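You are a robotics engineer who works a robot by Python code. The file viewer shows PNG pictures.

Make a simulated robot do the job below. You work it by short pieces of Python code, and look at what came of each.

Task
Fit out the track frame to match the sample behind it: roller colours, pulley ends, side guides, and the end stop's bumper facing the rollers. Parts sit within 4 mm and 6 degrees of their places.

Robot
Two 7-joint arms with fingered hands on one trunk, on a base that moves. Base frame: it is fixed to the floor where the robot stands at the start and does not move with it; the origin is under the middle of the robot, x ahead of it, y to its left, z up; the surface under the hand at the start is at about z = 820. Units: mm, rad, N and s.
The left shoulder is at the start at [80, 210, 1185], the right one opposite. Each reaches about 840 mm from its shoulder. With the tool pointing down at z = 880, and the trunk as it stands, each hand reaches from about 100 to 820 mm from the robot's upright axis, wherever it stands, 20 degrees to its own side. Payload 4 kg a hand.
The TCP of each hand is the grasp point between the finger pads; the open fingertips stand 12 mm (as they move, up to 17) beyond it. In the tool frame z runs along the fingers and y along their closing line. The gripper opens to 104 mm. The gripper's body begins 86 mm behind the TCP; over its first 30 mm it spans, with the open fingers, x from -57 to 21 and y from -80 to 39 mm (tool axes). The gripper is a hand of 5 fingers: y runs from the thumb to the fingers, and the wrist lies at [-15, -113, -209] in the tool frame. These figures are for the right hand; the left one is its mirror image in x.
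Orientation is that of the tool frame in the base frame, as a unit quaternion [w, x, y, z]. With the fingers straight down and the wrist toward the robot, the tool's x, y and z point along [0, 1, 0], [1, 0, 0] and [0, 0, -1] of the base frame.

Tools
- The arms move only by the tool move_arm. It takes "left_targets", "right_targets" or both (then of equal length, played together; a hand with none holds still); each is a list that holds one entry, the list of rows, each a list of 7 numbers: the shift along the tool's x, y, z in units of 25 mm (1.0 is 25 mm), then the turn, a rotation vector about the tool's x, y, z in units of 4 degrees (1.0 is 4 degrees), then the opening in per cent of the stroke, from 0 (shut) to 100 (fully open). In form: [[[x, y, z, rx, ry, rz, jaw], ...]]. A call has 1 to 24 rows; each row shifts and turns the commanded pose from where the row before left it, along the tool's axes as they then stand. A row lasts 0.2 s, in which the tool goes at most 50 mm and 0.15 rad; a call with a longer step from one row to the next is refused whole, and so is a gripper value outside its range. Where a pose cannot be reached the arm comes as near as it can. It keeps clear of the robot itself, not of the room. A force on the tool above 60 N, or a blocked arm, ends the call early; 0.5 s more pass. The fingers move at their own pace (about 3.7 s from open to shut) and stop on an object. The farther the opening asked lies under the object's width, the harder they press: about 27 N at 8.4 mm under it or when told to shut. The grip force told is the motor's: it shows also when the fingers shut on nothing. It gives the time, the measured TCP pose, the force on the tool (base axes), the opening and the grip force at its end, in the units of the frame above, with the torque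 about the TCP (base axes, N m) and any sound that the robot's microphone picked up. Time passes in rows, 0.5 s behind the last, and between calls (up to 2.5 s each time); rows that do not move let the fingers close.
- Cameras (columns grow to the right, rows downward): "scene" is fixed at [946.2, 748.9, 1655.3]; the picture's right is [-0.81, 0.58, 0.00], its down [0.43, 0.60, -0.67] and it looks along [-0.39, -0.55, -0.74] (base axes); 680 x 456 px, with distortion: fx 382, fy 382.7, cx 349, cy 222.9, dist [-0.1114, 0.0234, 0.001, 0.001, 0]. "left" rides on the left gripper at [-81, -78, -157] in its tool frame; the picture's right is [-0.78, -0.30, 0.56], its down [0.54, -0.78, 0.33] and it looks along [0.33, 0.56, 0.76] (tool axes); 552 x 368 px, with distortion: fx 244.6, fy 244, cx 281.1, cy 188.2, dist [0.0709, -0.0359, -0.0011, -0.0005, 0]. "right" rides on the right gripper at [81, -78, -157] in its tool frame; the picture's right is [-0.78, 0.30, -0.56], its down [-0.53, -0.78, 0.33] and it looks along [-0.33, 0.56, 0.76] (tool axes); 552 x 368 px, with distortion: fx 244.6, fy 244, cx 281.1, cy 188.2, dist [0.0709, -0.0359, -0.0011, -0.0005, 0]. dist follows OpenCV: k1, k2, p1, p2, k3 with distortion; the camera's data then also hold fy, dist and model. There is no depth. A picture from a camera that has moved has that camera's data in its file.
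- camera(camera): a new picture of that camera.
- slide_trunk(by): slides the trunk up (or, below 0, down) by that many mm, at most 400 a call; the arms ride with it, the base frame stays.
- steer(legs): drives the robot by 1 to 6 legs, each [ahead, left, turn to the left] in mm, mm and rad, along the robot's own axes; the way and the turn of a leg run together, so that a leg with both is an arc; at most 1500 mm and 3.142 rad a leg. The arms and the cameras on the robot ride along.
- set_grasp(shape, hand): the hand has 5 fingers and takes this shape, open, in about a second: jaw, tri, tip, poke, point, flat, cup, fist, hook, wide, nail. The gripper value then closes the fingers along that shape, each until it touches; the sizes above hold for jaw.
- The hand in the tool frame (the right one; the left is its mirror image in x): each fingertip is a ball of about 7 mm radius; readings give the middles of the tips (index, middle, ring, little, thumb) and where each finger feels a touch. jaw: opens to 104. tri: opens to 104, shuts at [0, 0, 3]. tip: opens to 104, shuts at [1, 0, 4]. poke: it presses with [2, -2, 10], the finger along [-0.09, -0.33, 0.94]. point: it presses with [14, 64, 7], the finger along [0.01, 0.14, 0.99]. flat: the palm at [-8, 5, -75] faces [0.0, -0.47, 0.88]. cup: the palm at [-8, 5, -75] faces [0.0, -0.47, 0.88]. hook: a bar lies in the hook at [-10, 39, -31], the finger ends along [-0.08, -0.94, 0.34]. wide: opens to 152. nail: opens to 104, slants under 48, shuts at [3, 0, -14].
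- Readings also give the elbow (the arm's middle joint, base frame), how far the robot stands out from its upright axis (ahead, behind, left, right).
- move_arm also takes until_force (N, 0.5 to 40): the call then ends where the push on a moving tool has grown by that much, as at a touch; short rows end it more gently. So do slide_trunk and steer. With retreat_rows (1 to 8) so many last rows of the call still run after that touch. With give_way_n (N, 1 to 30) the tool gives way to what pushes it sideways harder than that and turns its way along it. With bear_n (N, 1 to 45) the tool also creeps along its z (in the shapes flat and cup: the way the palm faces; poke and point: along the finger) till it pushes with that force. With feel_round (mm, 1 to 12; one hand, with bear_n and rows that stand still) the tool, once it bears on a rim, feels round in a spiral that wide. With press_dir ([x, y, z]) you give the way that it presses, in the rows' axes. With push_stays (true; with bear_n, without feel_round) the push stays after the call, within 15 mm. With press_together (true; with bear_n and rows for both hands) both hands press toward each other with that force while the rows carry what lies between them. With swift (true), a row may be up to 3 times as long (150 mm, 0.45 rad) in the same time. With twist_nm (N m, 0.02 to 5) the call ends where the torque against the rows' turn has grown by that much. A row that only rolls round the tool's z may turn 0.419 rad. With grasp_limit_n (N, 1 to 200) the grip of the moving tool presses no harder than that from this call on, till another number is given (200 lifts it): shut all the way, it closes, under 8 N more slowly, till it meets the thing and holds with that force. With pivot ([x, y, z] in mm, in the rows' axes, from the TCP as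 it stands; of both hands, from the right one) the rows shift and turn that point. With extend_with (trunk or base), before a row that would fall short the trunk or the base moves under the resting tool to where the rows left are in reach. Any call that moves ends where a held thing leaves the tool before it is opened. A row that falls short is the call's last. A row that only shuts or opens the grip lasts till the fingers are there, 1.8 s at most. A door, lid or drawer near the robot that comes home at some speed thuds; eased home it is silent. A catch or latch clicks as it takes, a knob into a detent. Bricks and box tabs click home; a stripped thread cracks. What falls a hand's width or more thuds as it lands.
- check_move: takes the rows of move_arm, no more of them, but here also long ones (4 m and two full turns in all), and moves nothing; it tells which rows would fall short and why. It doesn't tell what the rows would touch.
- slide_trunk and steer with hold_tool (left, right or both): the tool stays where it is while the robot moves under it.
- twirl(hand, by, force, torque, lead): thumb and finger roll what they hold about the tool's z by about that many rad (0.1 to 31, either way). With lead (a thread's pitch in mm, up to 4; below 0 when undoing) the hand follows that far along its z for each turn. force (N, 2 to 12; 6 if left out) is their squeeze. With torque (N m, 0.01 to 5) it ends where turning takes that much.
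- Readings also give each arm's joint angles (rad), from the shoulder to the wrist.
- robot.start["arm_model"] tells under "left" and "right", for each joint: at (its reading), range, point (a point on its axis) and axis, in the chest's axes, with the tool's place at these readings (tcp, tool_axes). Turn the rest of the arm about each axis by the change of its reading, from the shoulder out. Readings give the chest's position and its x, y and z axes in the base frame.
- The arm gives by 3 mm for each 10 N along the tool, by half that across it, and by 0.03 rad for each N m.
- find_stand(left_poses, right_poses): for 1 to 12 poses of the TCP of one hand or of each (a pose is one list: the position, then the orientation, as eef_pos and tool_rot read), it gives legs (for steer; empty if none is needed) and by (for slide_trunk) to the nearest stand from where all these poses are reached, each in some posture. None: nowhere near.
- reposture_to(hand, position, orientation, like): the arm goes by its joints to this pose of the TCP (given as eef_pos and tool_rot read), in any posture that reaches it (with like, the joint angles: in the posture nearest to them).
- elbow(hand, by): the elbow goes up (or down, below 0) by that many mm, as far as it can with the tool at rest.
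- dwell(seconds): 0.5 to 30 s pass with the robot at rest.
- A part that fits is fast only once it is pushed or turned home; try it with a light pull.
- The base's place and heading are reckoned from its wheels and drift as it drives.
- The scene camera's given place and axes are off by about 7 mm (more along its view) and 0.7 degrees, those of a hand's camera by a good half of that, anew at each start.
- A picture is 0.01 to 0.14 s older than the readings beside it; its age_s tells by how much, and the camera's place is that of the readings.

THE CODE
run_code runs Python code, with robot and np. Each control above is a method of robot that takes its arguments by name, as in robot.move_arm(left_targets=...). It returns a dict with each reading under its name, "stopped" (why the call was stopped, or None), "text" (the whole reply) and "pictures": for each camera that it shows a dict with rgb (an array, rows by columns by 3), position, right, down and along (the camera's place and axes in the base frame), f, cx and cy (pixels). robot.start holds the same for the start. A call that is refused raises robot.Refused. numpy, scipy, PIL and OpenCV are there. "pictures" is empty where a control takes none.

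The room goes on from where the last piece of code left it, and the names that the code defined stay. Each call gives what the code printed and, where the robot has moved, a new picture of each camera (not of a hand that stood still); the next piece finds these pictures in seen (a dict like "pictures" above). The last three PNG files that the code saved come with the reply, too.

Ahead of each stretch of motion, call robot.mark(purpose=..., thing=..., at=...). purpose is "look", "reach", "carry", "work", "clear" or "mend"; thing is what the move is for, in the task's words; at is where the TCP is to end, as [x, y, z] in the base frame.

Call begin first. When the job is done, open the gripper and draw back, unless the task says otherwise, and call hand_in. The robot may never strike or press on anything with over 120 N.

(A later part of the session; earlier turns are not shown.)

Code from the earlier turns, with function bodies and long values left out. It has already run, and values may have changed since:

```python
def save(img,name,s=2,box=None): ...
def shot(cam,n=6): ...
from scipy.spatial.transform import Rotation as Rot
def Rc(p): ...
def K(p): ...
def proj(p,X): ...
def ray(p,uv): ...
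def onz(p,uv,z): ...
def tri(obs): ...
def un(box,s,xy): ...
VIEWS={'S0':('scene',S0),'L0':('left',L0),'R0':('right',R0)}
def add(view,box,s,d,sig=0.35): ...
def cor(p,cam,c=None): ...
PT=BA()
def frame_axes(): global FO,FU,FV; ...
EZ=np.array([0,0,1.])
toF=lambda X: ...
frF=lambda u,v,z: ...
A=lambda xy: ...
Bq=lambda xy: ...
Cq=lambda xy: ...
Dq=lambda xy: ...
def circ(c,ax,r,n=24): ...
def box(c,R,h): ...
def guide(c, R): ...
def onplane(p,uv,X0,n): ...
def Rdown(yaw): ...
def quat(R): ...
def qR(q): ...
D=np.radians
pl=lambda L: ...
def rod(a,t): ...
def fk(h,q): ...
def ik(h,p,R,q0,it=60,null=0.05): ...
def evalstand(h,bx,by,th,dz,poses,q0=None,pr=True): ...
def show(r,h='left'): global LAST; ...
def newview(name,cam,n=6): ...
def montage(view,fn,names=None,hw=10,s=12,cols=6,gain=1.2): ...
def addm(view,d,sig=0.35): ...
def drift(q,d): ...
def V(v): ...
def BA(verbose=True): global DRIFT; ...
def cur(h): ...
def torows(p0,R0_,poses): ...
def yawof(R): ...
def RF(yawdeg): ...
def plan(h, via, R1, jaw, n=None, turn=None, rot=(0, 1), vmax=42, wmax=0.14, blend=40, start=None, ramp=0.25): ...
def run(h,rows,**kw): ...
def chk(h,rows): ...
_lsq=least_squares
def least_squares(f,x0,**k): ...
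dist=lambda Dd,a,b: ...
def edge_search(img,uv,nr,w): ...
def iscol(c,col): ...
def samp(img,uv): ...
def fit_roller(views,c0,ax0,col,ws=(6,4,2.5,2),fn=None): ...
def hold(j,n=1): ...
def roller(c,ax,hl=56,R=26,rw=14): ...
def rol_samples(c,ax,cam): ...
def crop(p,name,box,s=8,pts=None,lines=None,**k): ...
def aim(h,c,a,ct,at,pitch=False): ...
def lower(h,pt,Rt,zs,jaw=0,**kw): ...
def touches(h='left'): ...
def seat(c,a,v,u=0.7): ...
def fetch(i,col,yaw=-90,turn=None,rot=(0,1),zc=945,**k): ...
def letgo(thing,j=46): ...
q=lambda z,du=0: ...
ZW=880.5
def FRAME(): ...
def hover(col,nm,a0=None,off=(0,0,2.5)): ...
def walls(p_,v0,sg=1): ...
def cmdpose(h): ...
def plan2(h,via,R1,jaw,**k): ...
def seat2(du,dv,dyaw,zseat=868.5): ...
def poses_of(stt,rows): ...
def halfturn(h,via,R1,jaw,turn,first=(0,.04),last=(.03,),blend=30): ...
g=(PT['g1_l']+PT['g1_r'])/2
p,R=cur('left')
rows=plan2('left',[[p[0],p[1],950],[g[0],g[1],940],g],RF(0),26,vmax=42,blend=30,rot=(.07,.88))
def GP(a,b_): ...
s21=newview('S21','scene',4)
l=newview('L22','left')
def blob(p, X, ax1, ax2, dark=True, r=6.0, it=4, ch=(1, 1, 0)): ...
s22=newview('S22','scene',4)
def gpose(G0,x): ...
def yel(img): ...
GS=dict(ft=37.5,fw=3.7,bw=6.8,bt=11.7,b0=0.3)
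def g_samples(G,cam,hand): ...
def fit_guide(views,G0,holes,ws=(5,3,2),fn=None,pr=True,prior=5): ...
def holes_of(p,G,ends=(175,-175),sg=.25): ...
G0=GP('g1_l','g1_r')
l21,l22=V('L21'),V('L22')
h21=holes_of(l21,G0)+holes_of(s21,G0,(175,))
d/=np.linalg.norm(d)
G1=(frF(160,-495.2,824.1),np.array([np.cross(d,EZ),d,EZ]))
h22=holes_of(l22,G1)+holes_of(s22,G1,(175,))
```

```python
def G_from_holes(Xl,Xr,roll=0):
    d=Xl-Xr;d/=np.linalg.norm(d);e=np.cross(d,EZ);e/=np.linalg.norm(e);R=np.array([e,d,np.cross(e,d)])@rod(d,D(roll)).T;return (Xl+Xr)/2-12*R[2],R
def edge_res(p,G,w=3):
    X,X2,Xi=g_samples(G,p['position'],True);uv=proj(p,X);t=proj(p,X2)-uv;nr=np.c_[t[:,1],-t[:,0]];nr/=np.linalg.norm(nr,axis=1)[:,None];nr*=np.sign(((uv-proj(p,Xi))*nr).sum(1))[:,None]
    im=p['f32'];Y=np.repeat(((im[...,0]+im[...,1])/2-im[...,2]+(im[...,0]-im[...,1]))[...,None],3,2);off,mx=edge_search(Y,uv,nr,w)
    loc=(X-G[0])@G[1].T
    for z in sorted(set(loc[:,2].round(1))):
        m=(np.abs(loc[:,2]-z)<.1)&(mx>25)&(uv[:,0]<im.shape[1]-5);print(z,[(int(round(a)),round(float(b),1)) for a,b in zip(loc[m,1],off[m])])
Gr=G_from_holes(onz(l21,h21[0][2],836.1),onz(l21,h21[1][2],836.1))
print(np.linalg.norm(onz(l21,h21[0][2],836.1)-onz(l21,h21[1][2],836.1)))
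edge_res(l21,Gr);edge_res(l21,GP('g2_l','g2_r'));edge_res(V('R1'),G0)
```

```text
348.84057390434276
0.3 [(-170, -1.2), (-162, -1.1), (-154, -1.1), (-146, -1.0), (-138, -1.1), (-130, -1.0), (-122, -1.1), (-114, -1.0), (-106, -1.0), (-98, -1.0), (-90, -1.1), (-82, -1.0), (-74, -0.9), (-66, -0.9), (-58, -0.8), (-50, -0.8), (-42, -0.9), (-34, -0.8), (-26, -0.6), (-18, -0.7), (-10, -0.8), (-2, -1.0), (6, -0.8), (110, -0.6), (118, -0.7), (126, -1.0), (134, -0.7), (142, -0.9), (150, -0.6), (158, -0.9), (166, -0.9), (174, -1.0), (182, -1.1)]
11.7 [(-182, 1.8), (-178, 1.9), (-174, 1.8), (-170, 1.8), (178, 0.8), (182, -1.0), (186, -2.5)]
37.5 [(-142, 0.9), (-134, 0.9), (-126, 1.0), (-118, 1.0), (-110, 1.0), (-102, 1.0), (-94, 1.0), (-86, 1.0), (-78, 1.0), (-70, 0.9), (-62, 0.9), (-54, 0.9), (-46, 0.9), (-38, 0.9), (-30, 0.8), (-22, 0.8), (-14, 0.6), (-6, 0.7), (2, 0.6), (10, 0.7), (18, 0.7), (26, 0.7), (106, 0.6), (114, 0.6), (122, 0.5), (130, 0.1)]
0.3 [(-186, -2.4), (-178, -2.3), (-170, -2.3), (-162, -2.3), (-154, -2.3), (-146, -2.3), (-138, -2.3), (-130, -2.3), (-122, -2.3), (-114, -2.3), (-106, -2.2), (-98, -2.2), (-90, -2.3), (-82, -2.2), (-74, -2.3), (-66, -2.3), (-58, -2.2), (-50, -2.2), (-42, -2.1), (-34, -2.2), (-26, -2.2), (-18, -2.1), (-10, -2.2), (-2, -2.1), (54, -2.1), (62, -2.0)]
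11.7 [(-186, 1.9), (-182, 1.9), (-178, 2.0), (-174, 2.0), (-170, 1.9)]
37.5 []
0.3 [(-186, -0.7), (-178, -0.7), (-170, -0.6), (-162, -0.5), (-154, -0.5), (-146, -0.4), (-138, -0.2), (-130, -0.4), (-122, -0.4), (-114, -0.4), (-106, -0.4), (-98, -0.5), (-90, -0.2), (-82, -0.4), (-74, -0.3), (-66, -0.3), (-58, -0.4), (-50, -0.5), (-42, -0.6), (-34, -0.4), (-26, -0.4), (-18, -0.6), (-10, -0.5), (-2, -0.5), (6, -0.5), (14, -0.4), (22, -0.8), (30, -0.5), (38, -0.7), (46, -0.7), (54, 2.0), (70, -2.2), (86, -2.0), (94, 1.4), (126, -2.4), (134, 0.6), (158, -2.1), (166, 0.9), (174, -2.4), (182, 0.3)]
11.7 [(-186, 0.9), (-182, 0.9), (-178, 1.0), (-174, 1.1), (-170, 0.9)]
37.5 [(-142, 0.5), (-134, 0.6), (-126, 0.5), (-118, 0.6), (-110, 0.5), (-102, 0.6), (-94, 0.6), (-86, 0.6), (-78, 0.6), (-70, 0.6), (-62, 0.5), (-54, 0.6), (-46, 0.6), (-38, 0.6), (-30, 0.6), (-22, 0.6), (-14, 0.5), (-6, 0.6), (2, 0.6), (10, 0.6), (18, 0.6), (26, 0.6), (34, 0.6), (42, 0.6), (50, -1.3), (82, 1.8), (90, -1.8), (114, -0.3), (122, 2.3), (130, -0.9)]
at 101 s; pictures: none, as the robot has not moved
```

```python
def linY(im):
    f=(np.clip(im,0,255)/255)**2.2*400;return np.repeat((f[...,0]-f[...,2])[...,None],3,2)
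def g_edges(p,G,w):
    X,X2,Xi=g_samples(G,p['position'],True);uv=proj(p,X);t=proj(p,X2)-uv;nr=np.c_[t[:,1],-t[:,0]];nr/=np.linalg.norm(nr,axis=1)[:,None];nr*=np.sign(((uv-proj(p,Xi))*nr).sum(1))[:,None]
    off,mx=edge_search(linY(p['f32']),uv,nr,w);return X,uv,nr,off,mx
def edge_res(p,G,w=3):
    X,uv,nr,off,mx=g_edges(p,G,w);loc=(X-G[0])@G[1].T
    for z in sorted(set(loc[:,2].round(1))):
        m=(np.abs(loc[:,2]-z)<.1)&(mx>12)&(uv[:,0]<p['f32'].shape[1]-5);print(z,[(int(round(a)),round(float(b),1)) for a,b in zip(loc[m,1],off[m])][::2])
GS.update(ft=38,fw=4,bw=7,bt=12,b0=2)
edge_res(l21,Gr);edge_res(l21,GP('g2_l','g2_r'));edge_res(V('R1'),G0);edge_res(V('S0'),G0,2)
```

```text
2.0 [(-170, -0.7), (-154, -0.7), (-138, -0.7), (-122, -0.7), (-106, -0.5), (-90, -0.6), (-74, -0.6), (-58, -0.6), (-42, -0.7), (-26, -0.6), (-10, -0.6), (134, -0.7), (150, -0.5)]
12.0 [(-182, 0.5), (-174, 0.6), (174, 1.8), (182, -2.0)]
38.0 [(-142, -0.7), (-126, -0.7), (-110, -0.5), (-94, -0.5), (-78, -0.5), (-62, -0.6), (-46, -0.4), (-30, -0.6), (-14, -0.7), (2, -0.6), (18, -0.5), (106, -0.5), (122, -0.5)]
2.0 [(-186, -2.1), (-170, -1.9), (-154, -1.8), (-138, -1.8), (-122, -1.7), (-106, -1.6), (54, -1.6)]
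12.0 [(-186, 0.9), (-178, 0.9), (-170, 0.9)]
38.0 [(-142, 2.3), (-126, 2.3), (-110, 2.3), (-94, 2.2), (-78, 2.2), (-62, 2.2), (-46, 2.1), (-30, 2.3), (-14, 2.2), (2, 2.6), (50, 2.1)]
2.0 [(-186, -1.5), (-170, -1.2), (-154, -1.3), (-138, -0.6), (-122, -0.9), (-106, -0.9), (-90, -0.0), (-74, -0.7), (-58, -0.5), (-42, -0.9), (-26, -0.6), (-10, -1.0), (6, -0.8), (22, -1.5), (38, -1.3), (54, 0.3), (78, 1.5), (94, 2.3), (142, 2.6), (166, 1.1), (182, 1.4)]
12.0 [(-186, 0.1), (-178, 0.4), (-170, 0.3)]
38.0 [(-142, -0.2), (-126, -0.3), (-110, -0.3), (-94, -0.2), (-78, -0.2), (-62, -0.3), (-46, -0.2), (-30, -0.2), (-14, -0.2), (2, -0.2), (18, -0.1), (34, -0.1), (50, -2.0), (114, -0.3), (130, -1.7)]
2.0 [(-186, -0.1), (-154, -1.7), (-122, -1.7), (-106, -1.6), (-82, -1.7), (-34, -1.7), (-10, -1.7), (14, -1.7), (70, -1.8), (134, -1.2), (150, -0.1), (166, 0.1), (182, -0.4)]
12.0 [(-186, -0.1), (-178, -0.1), (-170, -0.1), (174, 0.2), (182, -0.2)]
38.0 [(-142, -0.1), (-126, -0.1), (-110, -0.0), (-94, -0.2), (-78, -0.1), (-62, -0.2), (-46, -0.3), (-30, -0.1), (-14, -0.3), (2, -0.1), (18, -0.3), (34, -0.1), (50, -0.4), (66, -0.4), (82, -0.1), (98, 0.0), (114, -0.1), (130, -0.3)]
at 101 s; pictures: none, as the robot has not moved
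```

```python
def g_samples(G,cam,hand):
    c,R=G;d=(cam-c)@R.T;sg=np.sign(d[0]);S=[]
    for s in np.arange(-142,143,8.): S.append((-sg*3.7,s,38,0,s,25))
    if d[2]<400:
        for s in np.arange(-186,187,8.): S.append((sg*6.7,s,2.4,0,s,12))
    for s in (-186,-182,-178,-174,-170,170,174,178,182,186): S.append((-sg*7.05,s,12,0,s,12))
    S=np.array(S);return c+S[:,:3]@R,c+S[:,:3]@R+R[1],c+S[:,3:]@R
def fit_guide(views,G0,holes,ws=(5,3,2),pr=True,prior=6):
    x=np.zeros(6+len(views))
    for w in ws:
        data=[]
        for p in views:
            hand=p['f']<300;X,uv,nr,off,mx=g_edges(p,gpose(G0,x[:6]),w if hand else min(w,2.));tg=uv+off[:,None]*nr;im=p['f32']
            ci=samp(im,tg-(1.5 if hand else 1.)*nr);co=samp(im,tg+(3.5 if hand else 2.2)*nr);H,W=im.shape[:2]
            grey=(np.ptp(co,axis=1)<0.22*co.max(1))&(co.max(1)<110)
            ok=(mx>10)&iscol(ci,'yellow')&~iscol(co,'yellow')&(uv[:,0]<W-5)&(uv[:,1]<H-5)&~grey&~iscol(co,'red')
            data.append((p,ok,tg,nr,hand))
        def rr(x):
            G=gpose(G0,x[:6]);r=[(((proj(p,g_samples(G,p['position'],hand)[0])-tg)*nr).sum(1)[ok]+x[6+i])/.6 for i,(p,ok,tg,nr,hand) in enumerate(data)]
            r+=[(proj(p,G[0]+G[1][1]*s+G[1][2]*12)[0]-uv)/sg for p,s,uv,sg in holes]
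            return np.concatenate(r+[x[:6]/prior,x[6:]/.08])
        s=_lsq(rr,x,loss='soft_l1',f_scale=1.5);x=s.x
    G=gpose(G0,x[:6]);c,R=G;sd=np.sqrt(np.diag(np.linalg.pinv(s.jac.T@s.jac)))
    if pr: print('guide mouths: left',toF(c+R[1]*175+2*R[2]),'right',toF(c-R[1]*175+2*R[2]),'roll %.2f'%np.degrees(R[2]@FU),'n',[int(d[1].sum()) for d in data],'med %.2f'%(np.median(np.abs(s.fun))*.6),'sd',sd[:6],'hole res',[np.round(proj(p,c+R[1]*s_+R[2]*12)[0]-uv,1).tolist() for p,s_,uv,sg in holes])
    return G
Ga=fit_guide([l21],G0,h21[:2]);Ga=fit_guide([l21,s21],G0,h21)
Gb=fit_guide([l22],G1,h22[:2]);Gb=fit_guide([l22,s22],G1,h22)
def inhand(h,G):
    p,R=cur(h);return R.T@(G[0]-p),G[1]@R
def world(GH,p,R): return p+R@GH[0],GH[1]@R.T
def toolfor(GH,c,Rg=None):
    Rg=np.array([FU,FV,EZ]) if Rg is None else Rg
    R=(GH[1].T@Rg).T;return c-R@GH[0],R
GH=inhand('left',Gb);pt,Rt=toolfor(GH,frF(65.5,0,912));print(toF(pt),Rt)
robot.mark(purpose='carry',thing='side guide',at=(pt-EZ*33).tolist())
rows=plan2('left',[cur('left')[0]+EZ*120,[pt[0],pt[1],975],pt],Rt,0,vmax=32,blend=30,rot=(.12,.8))
r=run('left',rows)
l=newview('L23','left');s=newview('S23','scene',4);cmdpose('left')
G=world(GH,*cur('left'))
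crop(l,'a.png',(130,40,552,368),3.5,lines=guide(*G),step=20)
crop(s,'b.png',(300,225,420,400),7,lines=guide(*G))
```

```text
guide mouths: left [ 166.94 -316.94  822.49] right [ 159.42 -666.64  834.94] roll -2.14 n [60] med 0.18 sd [0.16 1.01 0.72 1.38 0.23 0.62] hole res [[-0.2, -1.1], [0.1, 0.1]]
guide mouths: left [ 163.93 -321.53  825.66] right [ 163.4  -671.53  825.63] roll -0.32 n [55, 21] med 0.13 sd [0.13 0.58 0.41 0.74 0.18 0.35] hole res [[-0.1, 0.2], [0.0, -0.1], [-0.4, 0.3]]
guide mouths: left [ 155.49 -318.91  825.21] right [ 163.63 -668.8   828.6 ] roll 2.89 n [59] med 0.08 sd [0.12 0.92 0.58 1.17 0.22 0.58] hole res [[-0.1, -0.1], [-0.1, -0.1]]
guide mouths: left [ 155.01 -320.02  826.14] right [ 164.55 -669.89  826.55] roll 3.13 n [65, 20] med 0.12 sd [0.12 0.54 0.38 0.67 0.17 0.33] hole res [[-0.2, 0.0], [-0.0, -0.2], [-0.2, 0.3]]
[ 67.35  -0.01 942.9 ] [[ 0.2   0.98  0.05]
 [ 0.98 -0.2  -0.01]
 [ 0.01  0.05 -1.  ]]
cmd-meas F [-0.5  -2.4  -0.44] rot [-0.19  0.   -0.1 ] rs 0.77
22 every row is in reach
end offset [-0.72 -0.11  0.38]
t 106.8 stop None | pos [703.6 395.2 941.9] F [ 65.59   2.34 941.9 ] yaw -1.25 tilt [2.99 0.15]
   force [0.5, -0.1, -1.4] mom [-0.02, 0.02, 0.0] w 1.5 gf 25.1 tips [[-10.5, 7.1, 3.2], [9.0, 6.6, 3.7], [25.2, -4.6, -66.0], [36.6, -5.8, -70.6], [-0.7, -10.0, 1.1]]
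   q [1.525, 0.915, -1.176, 1.497, 1.058, -1.161, -0.309] elbow [299.0, 424.7, 1055.8] base [152.4, -5.2, -0.174] chest [153.8, -2.9, 1246.7]
    left_touch [[-10.4, 3.3, 4.7], [9.3, 3.1, 4.2], None, None, [-0.1, -5.5, 2.5]]
    left joints allow a turn about the tool's z of [2.443, -1.92]
left noise 3.9807584 None
scene noise 0.63634115 None
cmd-meas F [ 2.16 -1.49  0.55] rot [ 0.28 -0.02 -0.25] rs 0.92
at 107 s; pictures: scene, left, a.png, b.png
```

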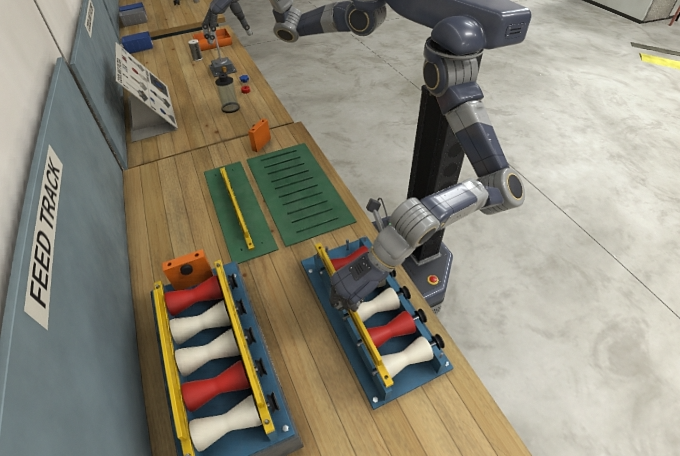

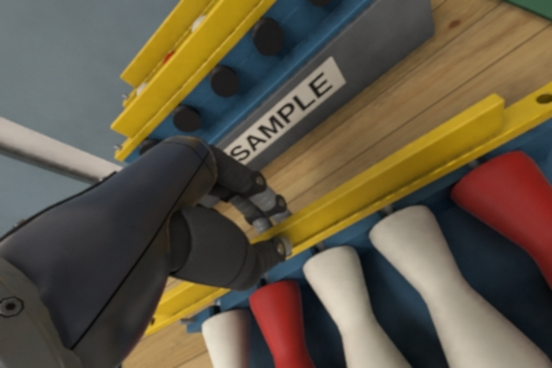

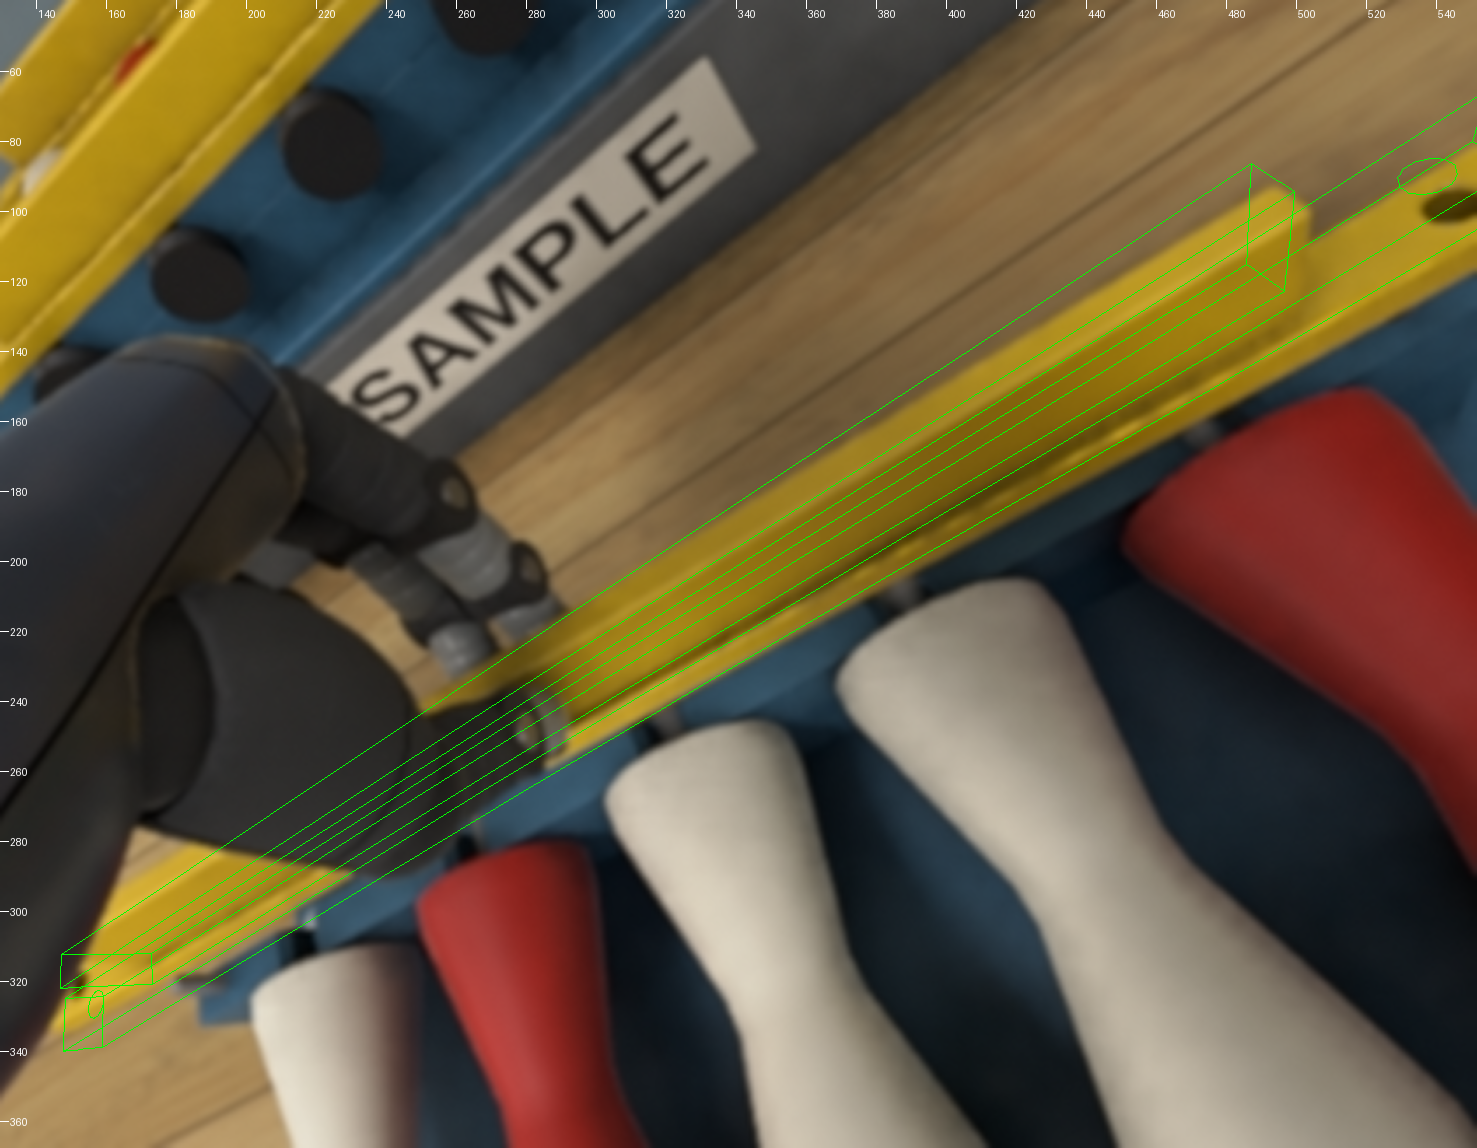

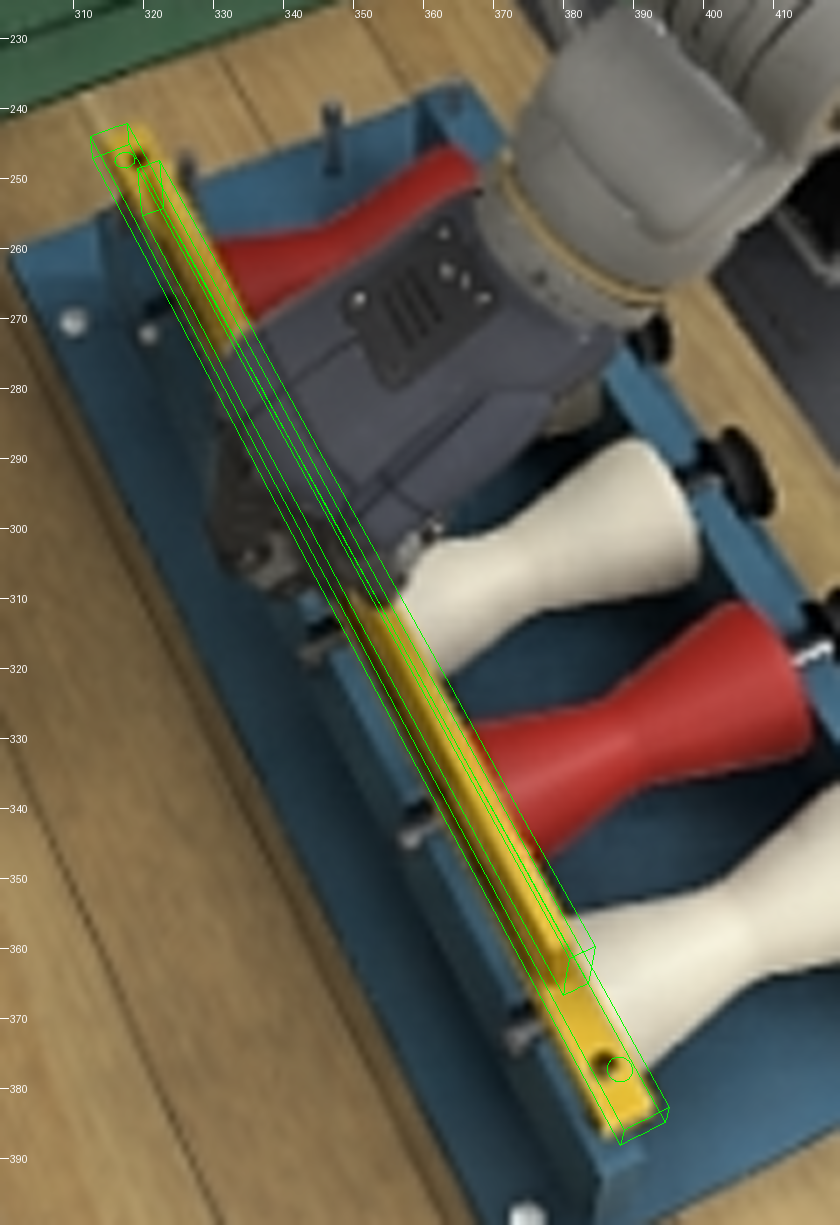

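```python
def shifted(p,d):
    q=dict(p);q['position']=p['position']+d;return q
def measure_guide(l,s,G,lends=(-175,),sends=(175,-175),fn=True):
    H=holes_of(l,G,lends)+holes_of(s,G,sends,.15)
    G=fit_guide([l,s],G,H)
    for p,e,uv,sg in H:
        X=G[0]+G[1][1]*e+G[1][2]*12;Y=onz(p,uv,X[2])-10*G[1][2];print('   ','hand' if p['f']<300 else 'scene',e,toF(Y))
    if fn:
        crop(l,'a.png',(130,40,552,368),3.5,lines=guide(*G)+FRAME(),step=20,gain=1.3)
        uv=proj(s,np.vstack(guide(*G)));crop(s,'b.png',(*(uv.min(0)-15),*(uv.max(0)+15)),8,gain=1.2)
    return G
Xr=tri([(l,un((130,40),3.5,(1451,205))),(s,un((300,225),7,(138,158)))]);Xl=tri([(l,un((130,40),3.5,(80,985))),(s,un((300,225),7,(603,1064)))]);print(toF(Xr[0]),Xr[1],toF(Xl[0]),Xl[1])
G=measure_guide(l,s,G_from_holes(Xl[0],Xr[0]))
s0=V('S0')
def lum(im): return np.repeat((((np.clip(im,0,255)/255)**2.2).sum(-1)*200)[...,None],3,2)
for z in (880,881):
  out=[]
  for u in (-58,58,72):
    X=np.array([frF(u,v+d,z) for v in (-105,-35,35,105) for d in (-18,-9,0,9,18)]);uv=proj(s0,X);du=proj(s0,X+FU)-uv;t=proj(s0,X+FV)-uv;nr=np.c_[t[:,1],-t[:,0]];nr/=np.linalg.norm(nr,axis=1)[:,None]
    off,mx=edge_search(lum(s0['f32']),uv,nr,2);out.append(np.mean((u+off/(du*nr).sum(1)).reshape(4,5),axis=1).round(1))
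  print(z,out)
montage('L23','c.png',names=['gp_fl_top','knot2','m2_fl'],hw=14,s=10)
```

```text
[  59.45 -172.74  921.03] [array([ 0.7, -0.9]), array([0.1, 0.2])] [ 67.79 175.75 928.77] [array([ 0. , -0.1]), array([ 0., -0.])]
  hole -175 [547.71  98.28] d 7.5
  hole 175 [385.78 376.52] d 5.7
  hole -175 [319.34 247.37] d 5.4
guide mouths: left [ 67.41 175.97 918.99] right [  58.95 -173.81  909.88] roll 2.41 n [57, 12] med 0.13 sd [0.14 0.25 0.32 0.28 0.18 0.14] hole res [[-0.5, -1.1], [-0.1, -0.0], [-0.1, -0.2]]
    hand -175 [  58.2  -173.46  909.88]
    scene 175 [ 67.31 176.03 918.99]
    scene -175 [  58.92 -173.25  909.88]
880 [array([-58.6, -58.6, -58.6, -58.8]), array([58. , 58. , 57.8, 57.7]), array([71.6, 71.6, 71.6, 71.5])]
881 [array([-58.2, -58.2, -58.2, -58.4]), array([58.2, 58.3, 58.1, 58. ]), array([71.8, 71.8, 71.8, 71.7])]
at 107 s; pictures: a.png, b.png, c.png
```

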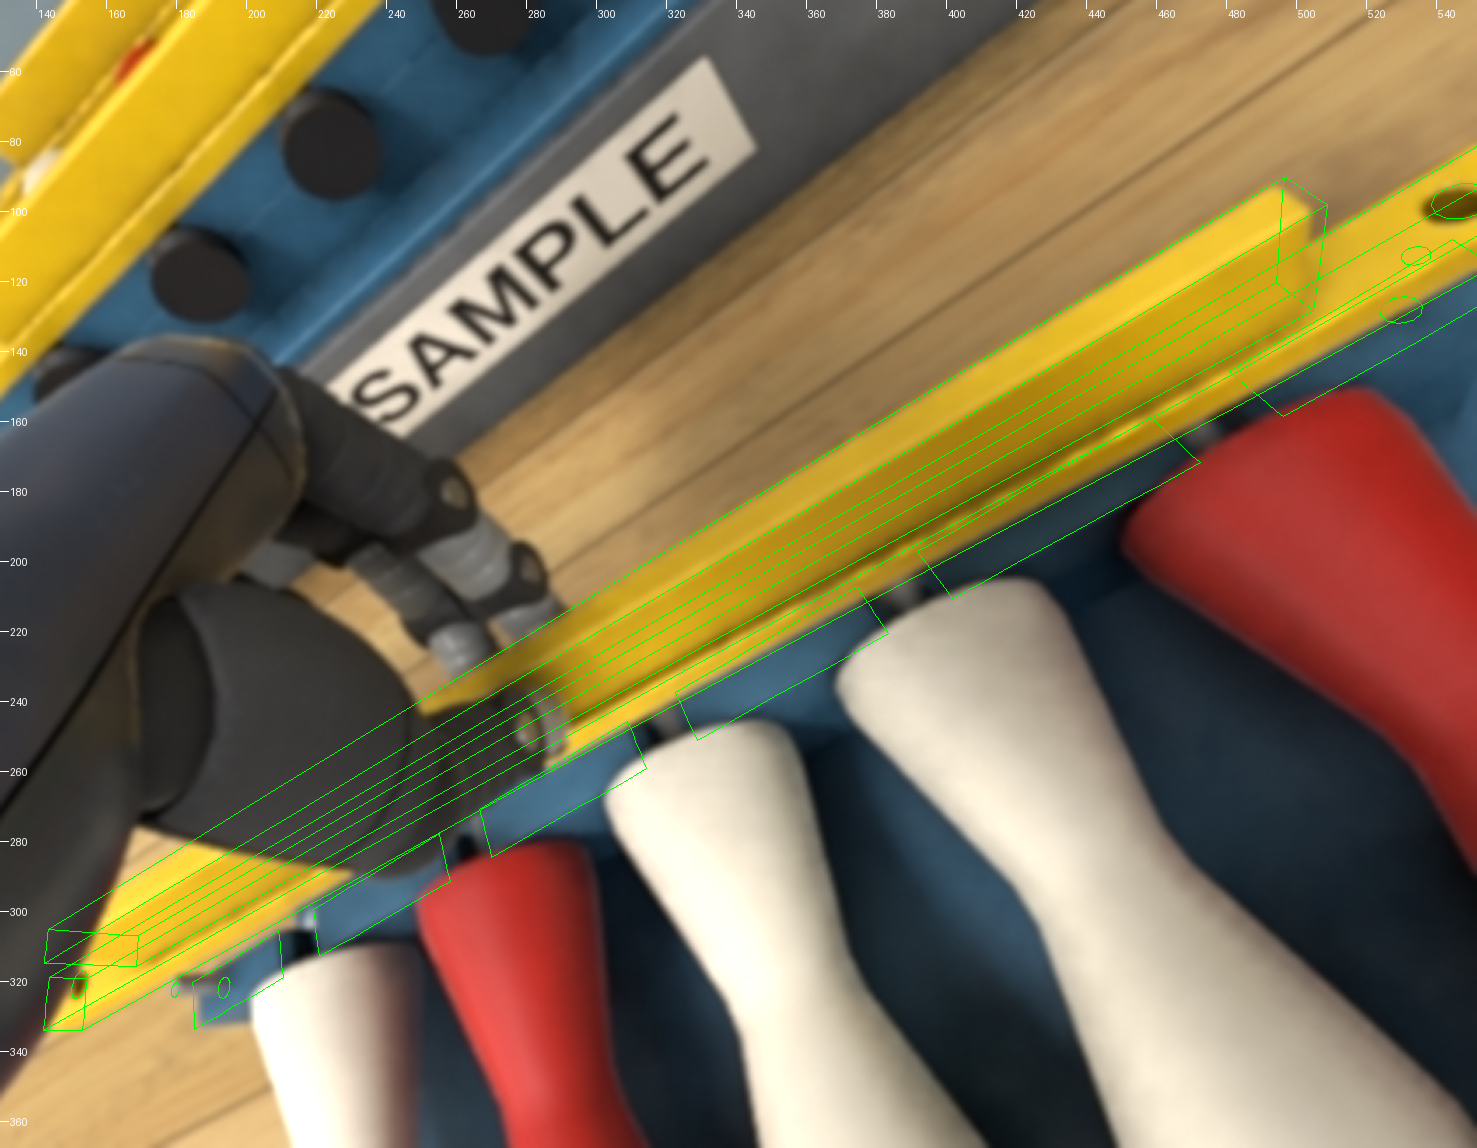

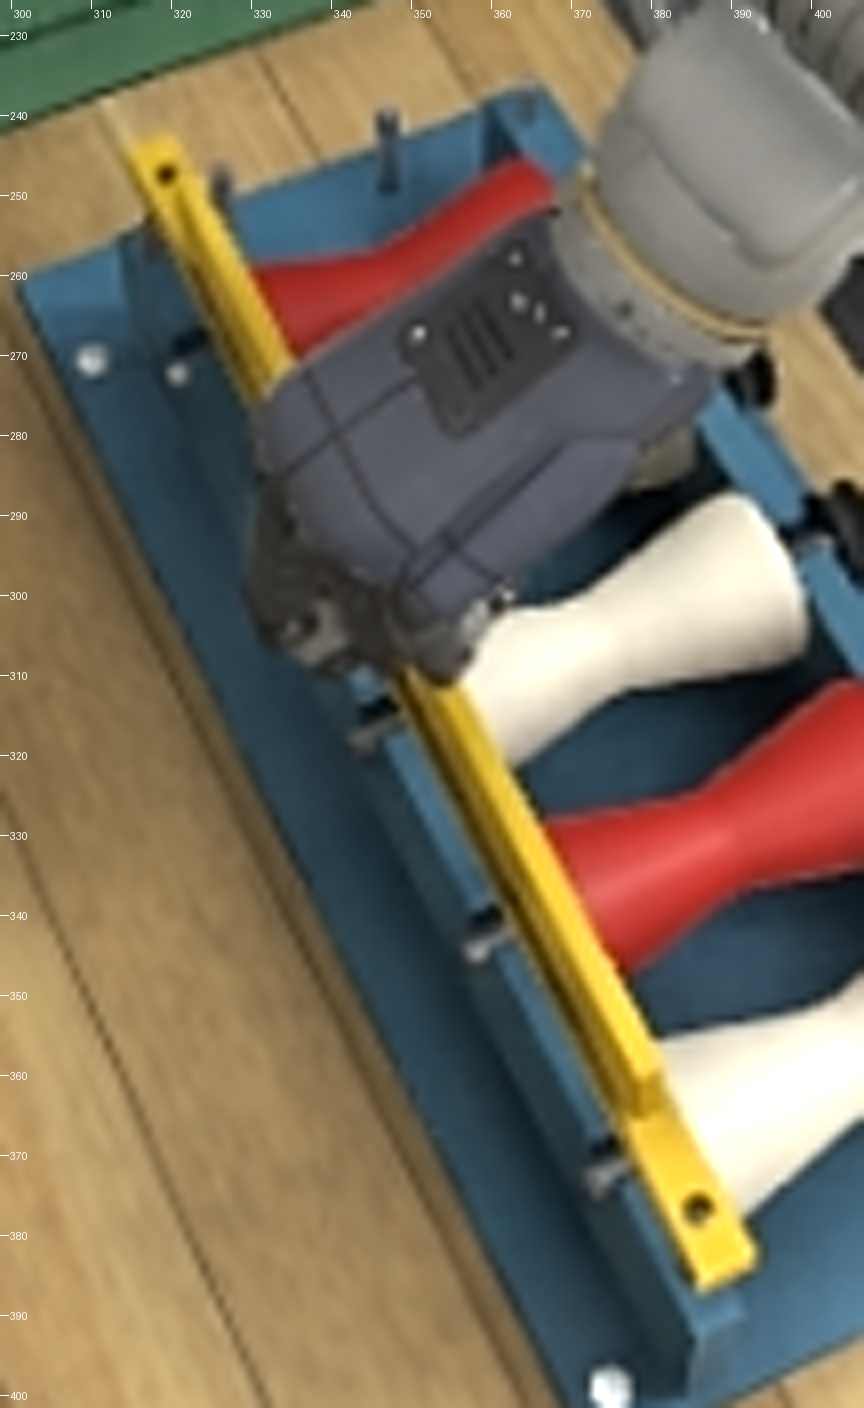

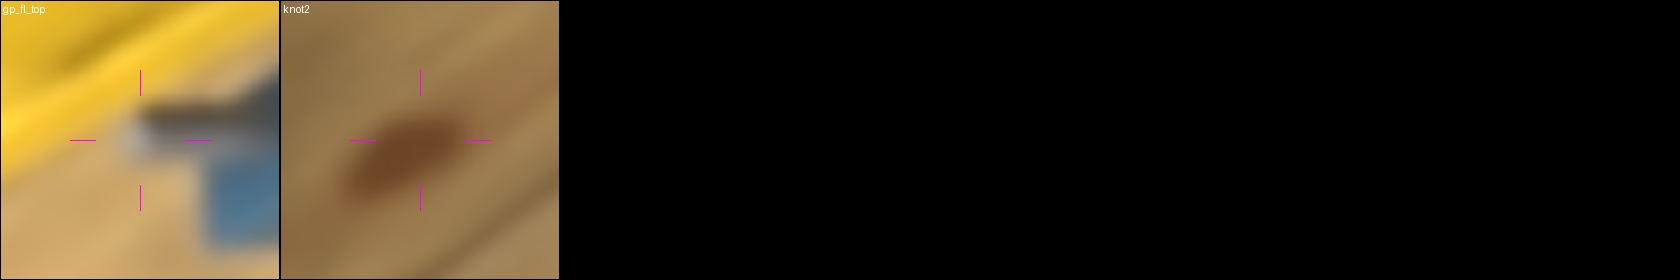

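```python
def rimfit(p,X,ax1,ax2,r0=3.45,it=3):
    # hole centre from its visible rim (works for a hole cut by the picture's edge)
    X=np.array(X,float);H,W=p['f32'].shape[:2];t=np.linspace(0,2*np.pi,40,endpoint=False);E=np.outer(np.cos(t),ax1)+np.outer(np.sin(t),ax2)
    rs=np.arange(1,6,.1)
    for i in range(it):
        pts=[]
        for e in E:
            uv=proj(p,X+np.outer(rs,e))
            if uv[35,0]>W-1.5 or uv[35,1]>H-1.5: continue
            v=(samp(p['f32'],uv)[:,0]/255)**2.2;lo=v[:8].mean();hi=v.max();k=np.argmax(v>(lo+hi)/2)
            if hi>2*lo: pts.append(rs[k]*np.array([e@ax1,e@ax2]))
        pts=np.array(pts);s_=_lsq(lambda x:np.r_[np.linalg.norm(pts-x[:2],axis=1)-x[2],(x[2]-3.75)*3],[0,0,3.75],loss='soft_l1',f_scale=.2).x
        X=X+ax1*s_[0]+ax2*s_[1]
    return proj(p,X)[0],2*s_[2],len(pts)
print(rimfit(l21,PT['g1_r'],FU,FV),h21[1][2])
def holes_hand(p,G,ends=(-175,)):
    out=[]
    for e in ends:
        X=G[0]+G[1][1]*e+G[1][2]*12
        if e<0: uv,d,n=rimfit(p,X,G[1][0],G[1][1])
        else: uv,d=blob(p,X,G[1][0],G[1][1])
        out.append((p,e,uv,.3));print('  hole',e,uv,'d %.1f'%d)
    return out
H=holes_hand(l,G)+[(l,175,un((130,40),3.5,(79,984)),.7)]+holes_of(s,G,(175,-175),.15)
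G=fit_guide([l,s],G,H)
Ga=fit_guide([l21,s21],G0,holes_hand(l21,G0,(175,-175))+h21[2:])
```

```text
(array([541.67,  90.05]), np.float64(7.548811229686109), 32) [541.57  90.17]
  hole -175 [544.48  98.41] d 7.4
  hole 175 [385.78 376.52] d 5.7
  hole -175 [319.34 247.37] d 5.4
guide mouths: left [ 67.48 176.75 918.86] right [  59.38 -173.02  909.27] roll 2.42 n [56, 13] med 0.11 sd [0.14 0.29 0.29 0.38 0.18 0.2 ] hole res [[0.3, -0.1], [-0.2, 0.4], [0.1, 0.4], [-0.1, 0.3]]
  hole 175 [156.91 317.28] d 5.4
  hole -175 [541.67  90.04] d 7.6
guide mouths: left [ 163.98 -321.44  825.7 ] right [ 163.28 -671.44  825.95] roll -0.40 n [56, 21] med 0.14 sd [0.13 0.6  0.44 0.76 0.18 0.37] hole res [[-0.2, 0.2], [0.1, -0.1], [-0.4, 0.3]]
at 107 s; pictures: none, as the robot has not moved
```

```python
def goto(h,pt,Rt,n=3,jaw=0,**kw):
    p,R=cmdpose(h);w=Rot.from_matrix(R.T@Rt).as_rotvec()
    return run(h,torows(p,R,[(p+(pt-p)*f,R@Rot.from_rotvec(w*f).as_matrix(),jaw) for f in np.arange(1,n+1)/n]),**kw)
def look_guide(nm,GH,lends=(-175,),sends=(175,-175),G=None):
    l=newview('L'+nm,'left');s=newview('S'+nm,'scene',4);cmdpose('left');G=G or world(GH,*cur('left'))
    print('predicted left',toF(G[0]+G[1][1]*175+2*G[1][2]),'right',toF(G[0]-G[1][1]*175+2*G[1][2]))
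    crop(l,'a.png',(130,40,552,368),3.5,lines=FRAME(),step=20,gain=1.3)
    uv=proj(s,np.vstack(guide(*G)));crop(s,'b.png',(*(uv.min(0)-15),*(uv.max(0)+15)),8,gain=1.2)
    H=holes_hand(l,G,lends)+holes_of(s,G,sends,.15);G=fit_guide([l,s],G,H)
    for p,e,uv,sg in H:
        X=G[0]+G[1][1]*e+G[1][2]*12;Y=onz(p,uv,X[2])-10*G[1][2];print('   ','hand' if p['f']<300 else 'scene',e,toF(Y))
    return G
GH=inhand('left',G)
Gt=G_from_holes(frF(65.5,175,916),frF(65.5,-175,912));pt,Rt=toolfor(GH,*Gt);print(toF(pt))
r=goto('left',pt,Rt,4)
G=look_guide('24',GH)
```

```text
[ 66.45   1.08 931.89]
cmd-meas F [ 2.16 -1.49  0.55] rot [ 0.28 -0.02 -0.25] rs 0.92
t 108.0 stop None | pos [703.2 393.9 932.3] F [ 65.42   0.99 932.3 ] yaw 0.10 tilt [ 5.46 -1.13]
   force [-0.1, -1.3, -1.1] mom [-0.03, 0.01, 0.01] w 1.5 gf 25.5 tips [[-9.3, 6.9, 3.7], [9.0, 6.6, 3.7], [25.2, -4.6, -66.0], [36.6, -5.8, -70.6], [-0.7, -10.0, 1.1]]
   q [1.559, 0.857, -1.178, 1.503, 1.051, -1.114, -0.33] elbow [288.3, 413.0, 1045.0] base [152.4, -5.2, -0.174] chest [153.9, -3.0, 1246.7]
    left_touch [[-9.2, 2.5, 4.4], [9.1, 3.1, 4.4], None, None, [0.6, -5.1, 3.1]]
    left joints allow a turn about the tool's z of [2.443, -3.316]
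left noise 5.1739435 None
scene noise 0.6354183 None
cmd-meas F [ 1.02 -0.12 -0.3 ] rot [0.37 0.01 0.11] rs 0.79
predicted left [ 64.59 174.8  905.08] right [  64.38 -175.19  903.76]
  hole -175 [541.82  94.92] d 7.5
  hole 175 [387.72 377.07] d 5.2
  hole -175 [316.5 249.2] d 5.2
guide mouths: left [ 61.59 173.49 903.  ] right [  66.23 -176.47  903.56] roll 0.01 n [57, 14] med 0.11 sd [0.17 0.26 0.35 0.25 0.18 0.14] hole res [[-0.1, 0.1], [-0.3, 0.0], [-0.1, -0.1]]
    hand -175 [  66.27 -176.55  903.56]
    scene 175 [ 61.01 173.7  903.  ]
    scene -175 [  66.25 -176.07  903.56]
at 108 s; pictures: scene, left, a.png, b.png
```

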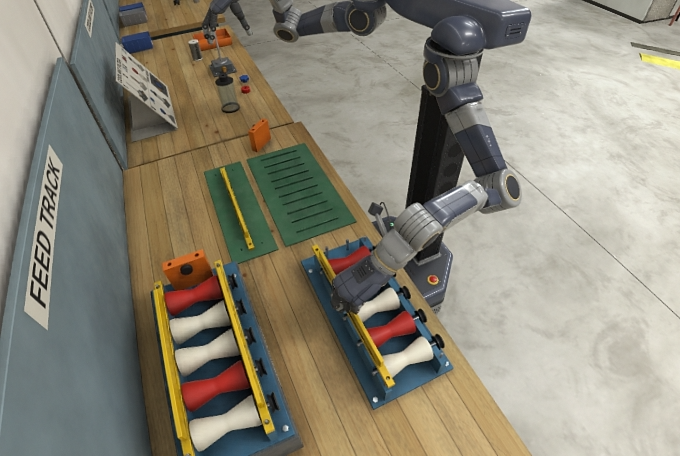

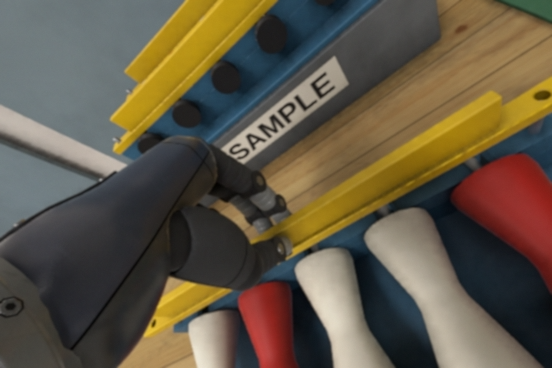

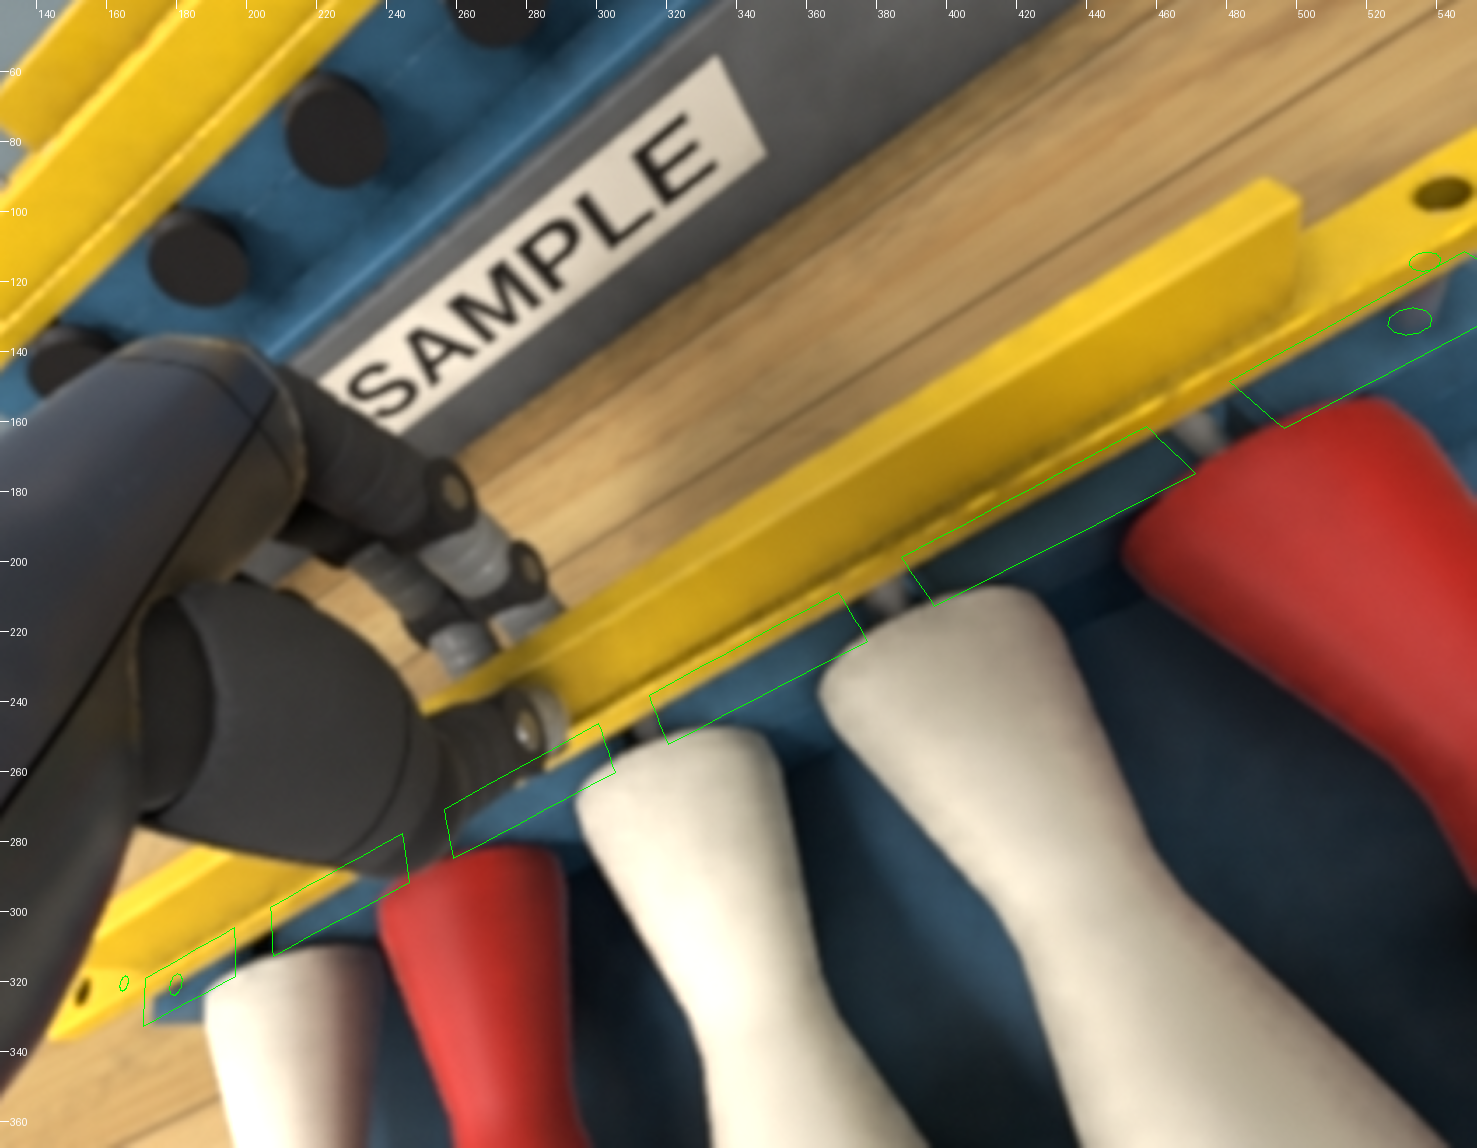

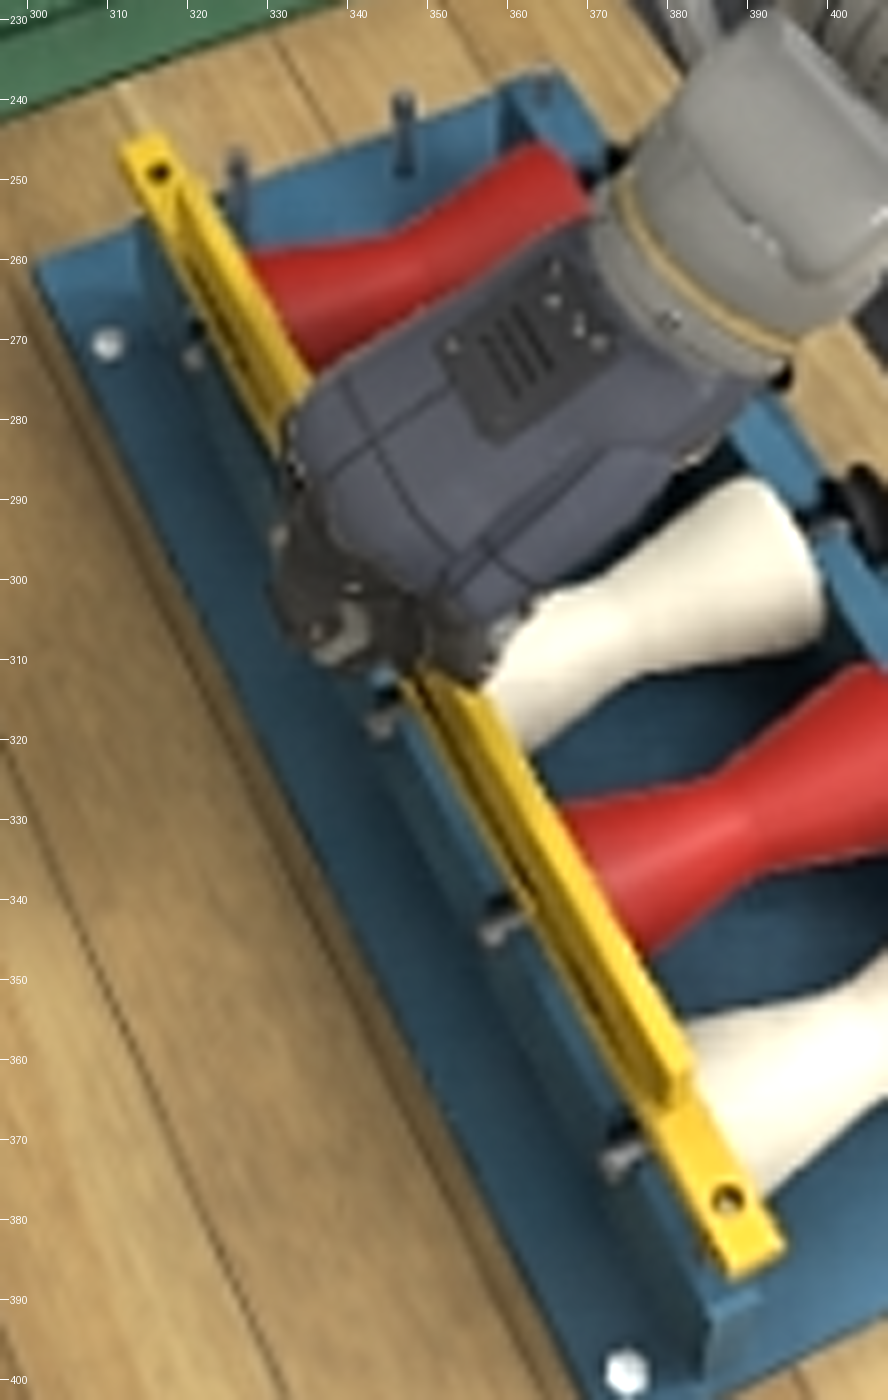

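```python
G=look_guide('25',GH,lends=(175,-175),G=G)
l=V('L25');print(VIEWS['L25'][1]['position'],VIEWS['L24'][1]['position'])
PU=65.5
def FRAME():
    L=[];e=[-187,-148,-132,-78,-62,-8,8,62,78,132,148,187]
    for u in (-PU,PU):
        for i in range(0,12,2): L.append([frF(u+a,b,ZW) for a,b in ((-7,e[i]),(7,e[i]),(7,e[i+1]),(-7,e[i+1]),(-7,e[i]))])
        for v in (-175,175): L+=[circ(frF(u,v,ZW),EZ,3,14),circ(frF(u,v,ZW+18),EZ,2,14)]
    return L
def ends(l,G):
    M=[circ(G[0]+G[1][1]*e+G[1][2]*z,G[1][2],3.8,14) for e in (175,-175) for z in (2,12)]
    crop(l,'a.png',(490,75,552,160),11,lines=FRAME()+M,gain=1.5,gamma=.8);crop(l,'b.png',(135,295,215,345),13,lines=FRAME()+M,gain=1.5,gamma=.8)
ends(l,G)
```

```text
left noise 5.4191084 None
scene noise 0.6354211 None
cmd-meas F [ 1.02 -0.12 -0.3 ] rot [0.37 0.01 0.11] rs 0.79
predicted left [ 61.59 173.49 903.  ] right [  66.23 -176.47  903.56]
  hole 175 [153.24 323.18] d 5.4
  hole -175 [541.86  94.93] d 7.5
  hole 175 [387.72 377.07] d 5.2
  hole -175 [316.5 249.2] d 5.2
guide mouths: left [ 61.75 173.35 902.65] right [  66.32 -176.62  903.38] roll 0.10 n [58, 14] med 0.12 sd [0.13 0.2  0.19 0.23 0.18 0.13] hole res [[-0.1, 0.1], [-0.1, 0.1], [-0.4, 0.1], [-0.1, -0.1]]
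    hand 175 [ 61.76 173.2  902.65]
    hand -175 [  66.33 -176.66  903.38]
    scene 175 [ 60.91 173.6  902.65]
    scene -175 [  66.19 -176.21  903.38]
[ 598.3  332.8 1083.2] [ 598.3  332.8 1083.2]
at 108 s; pictures: scene, a.png, b.png
```

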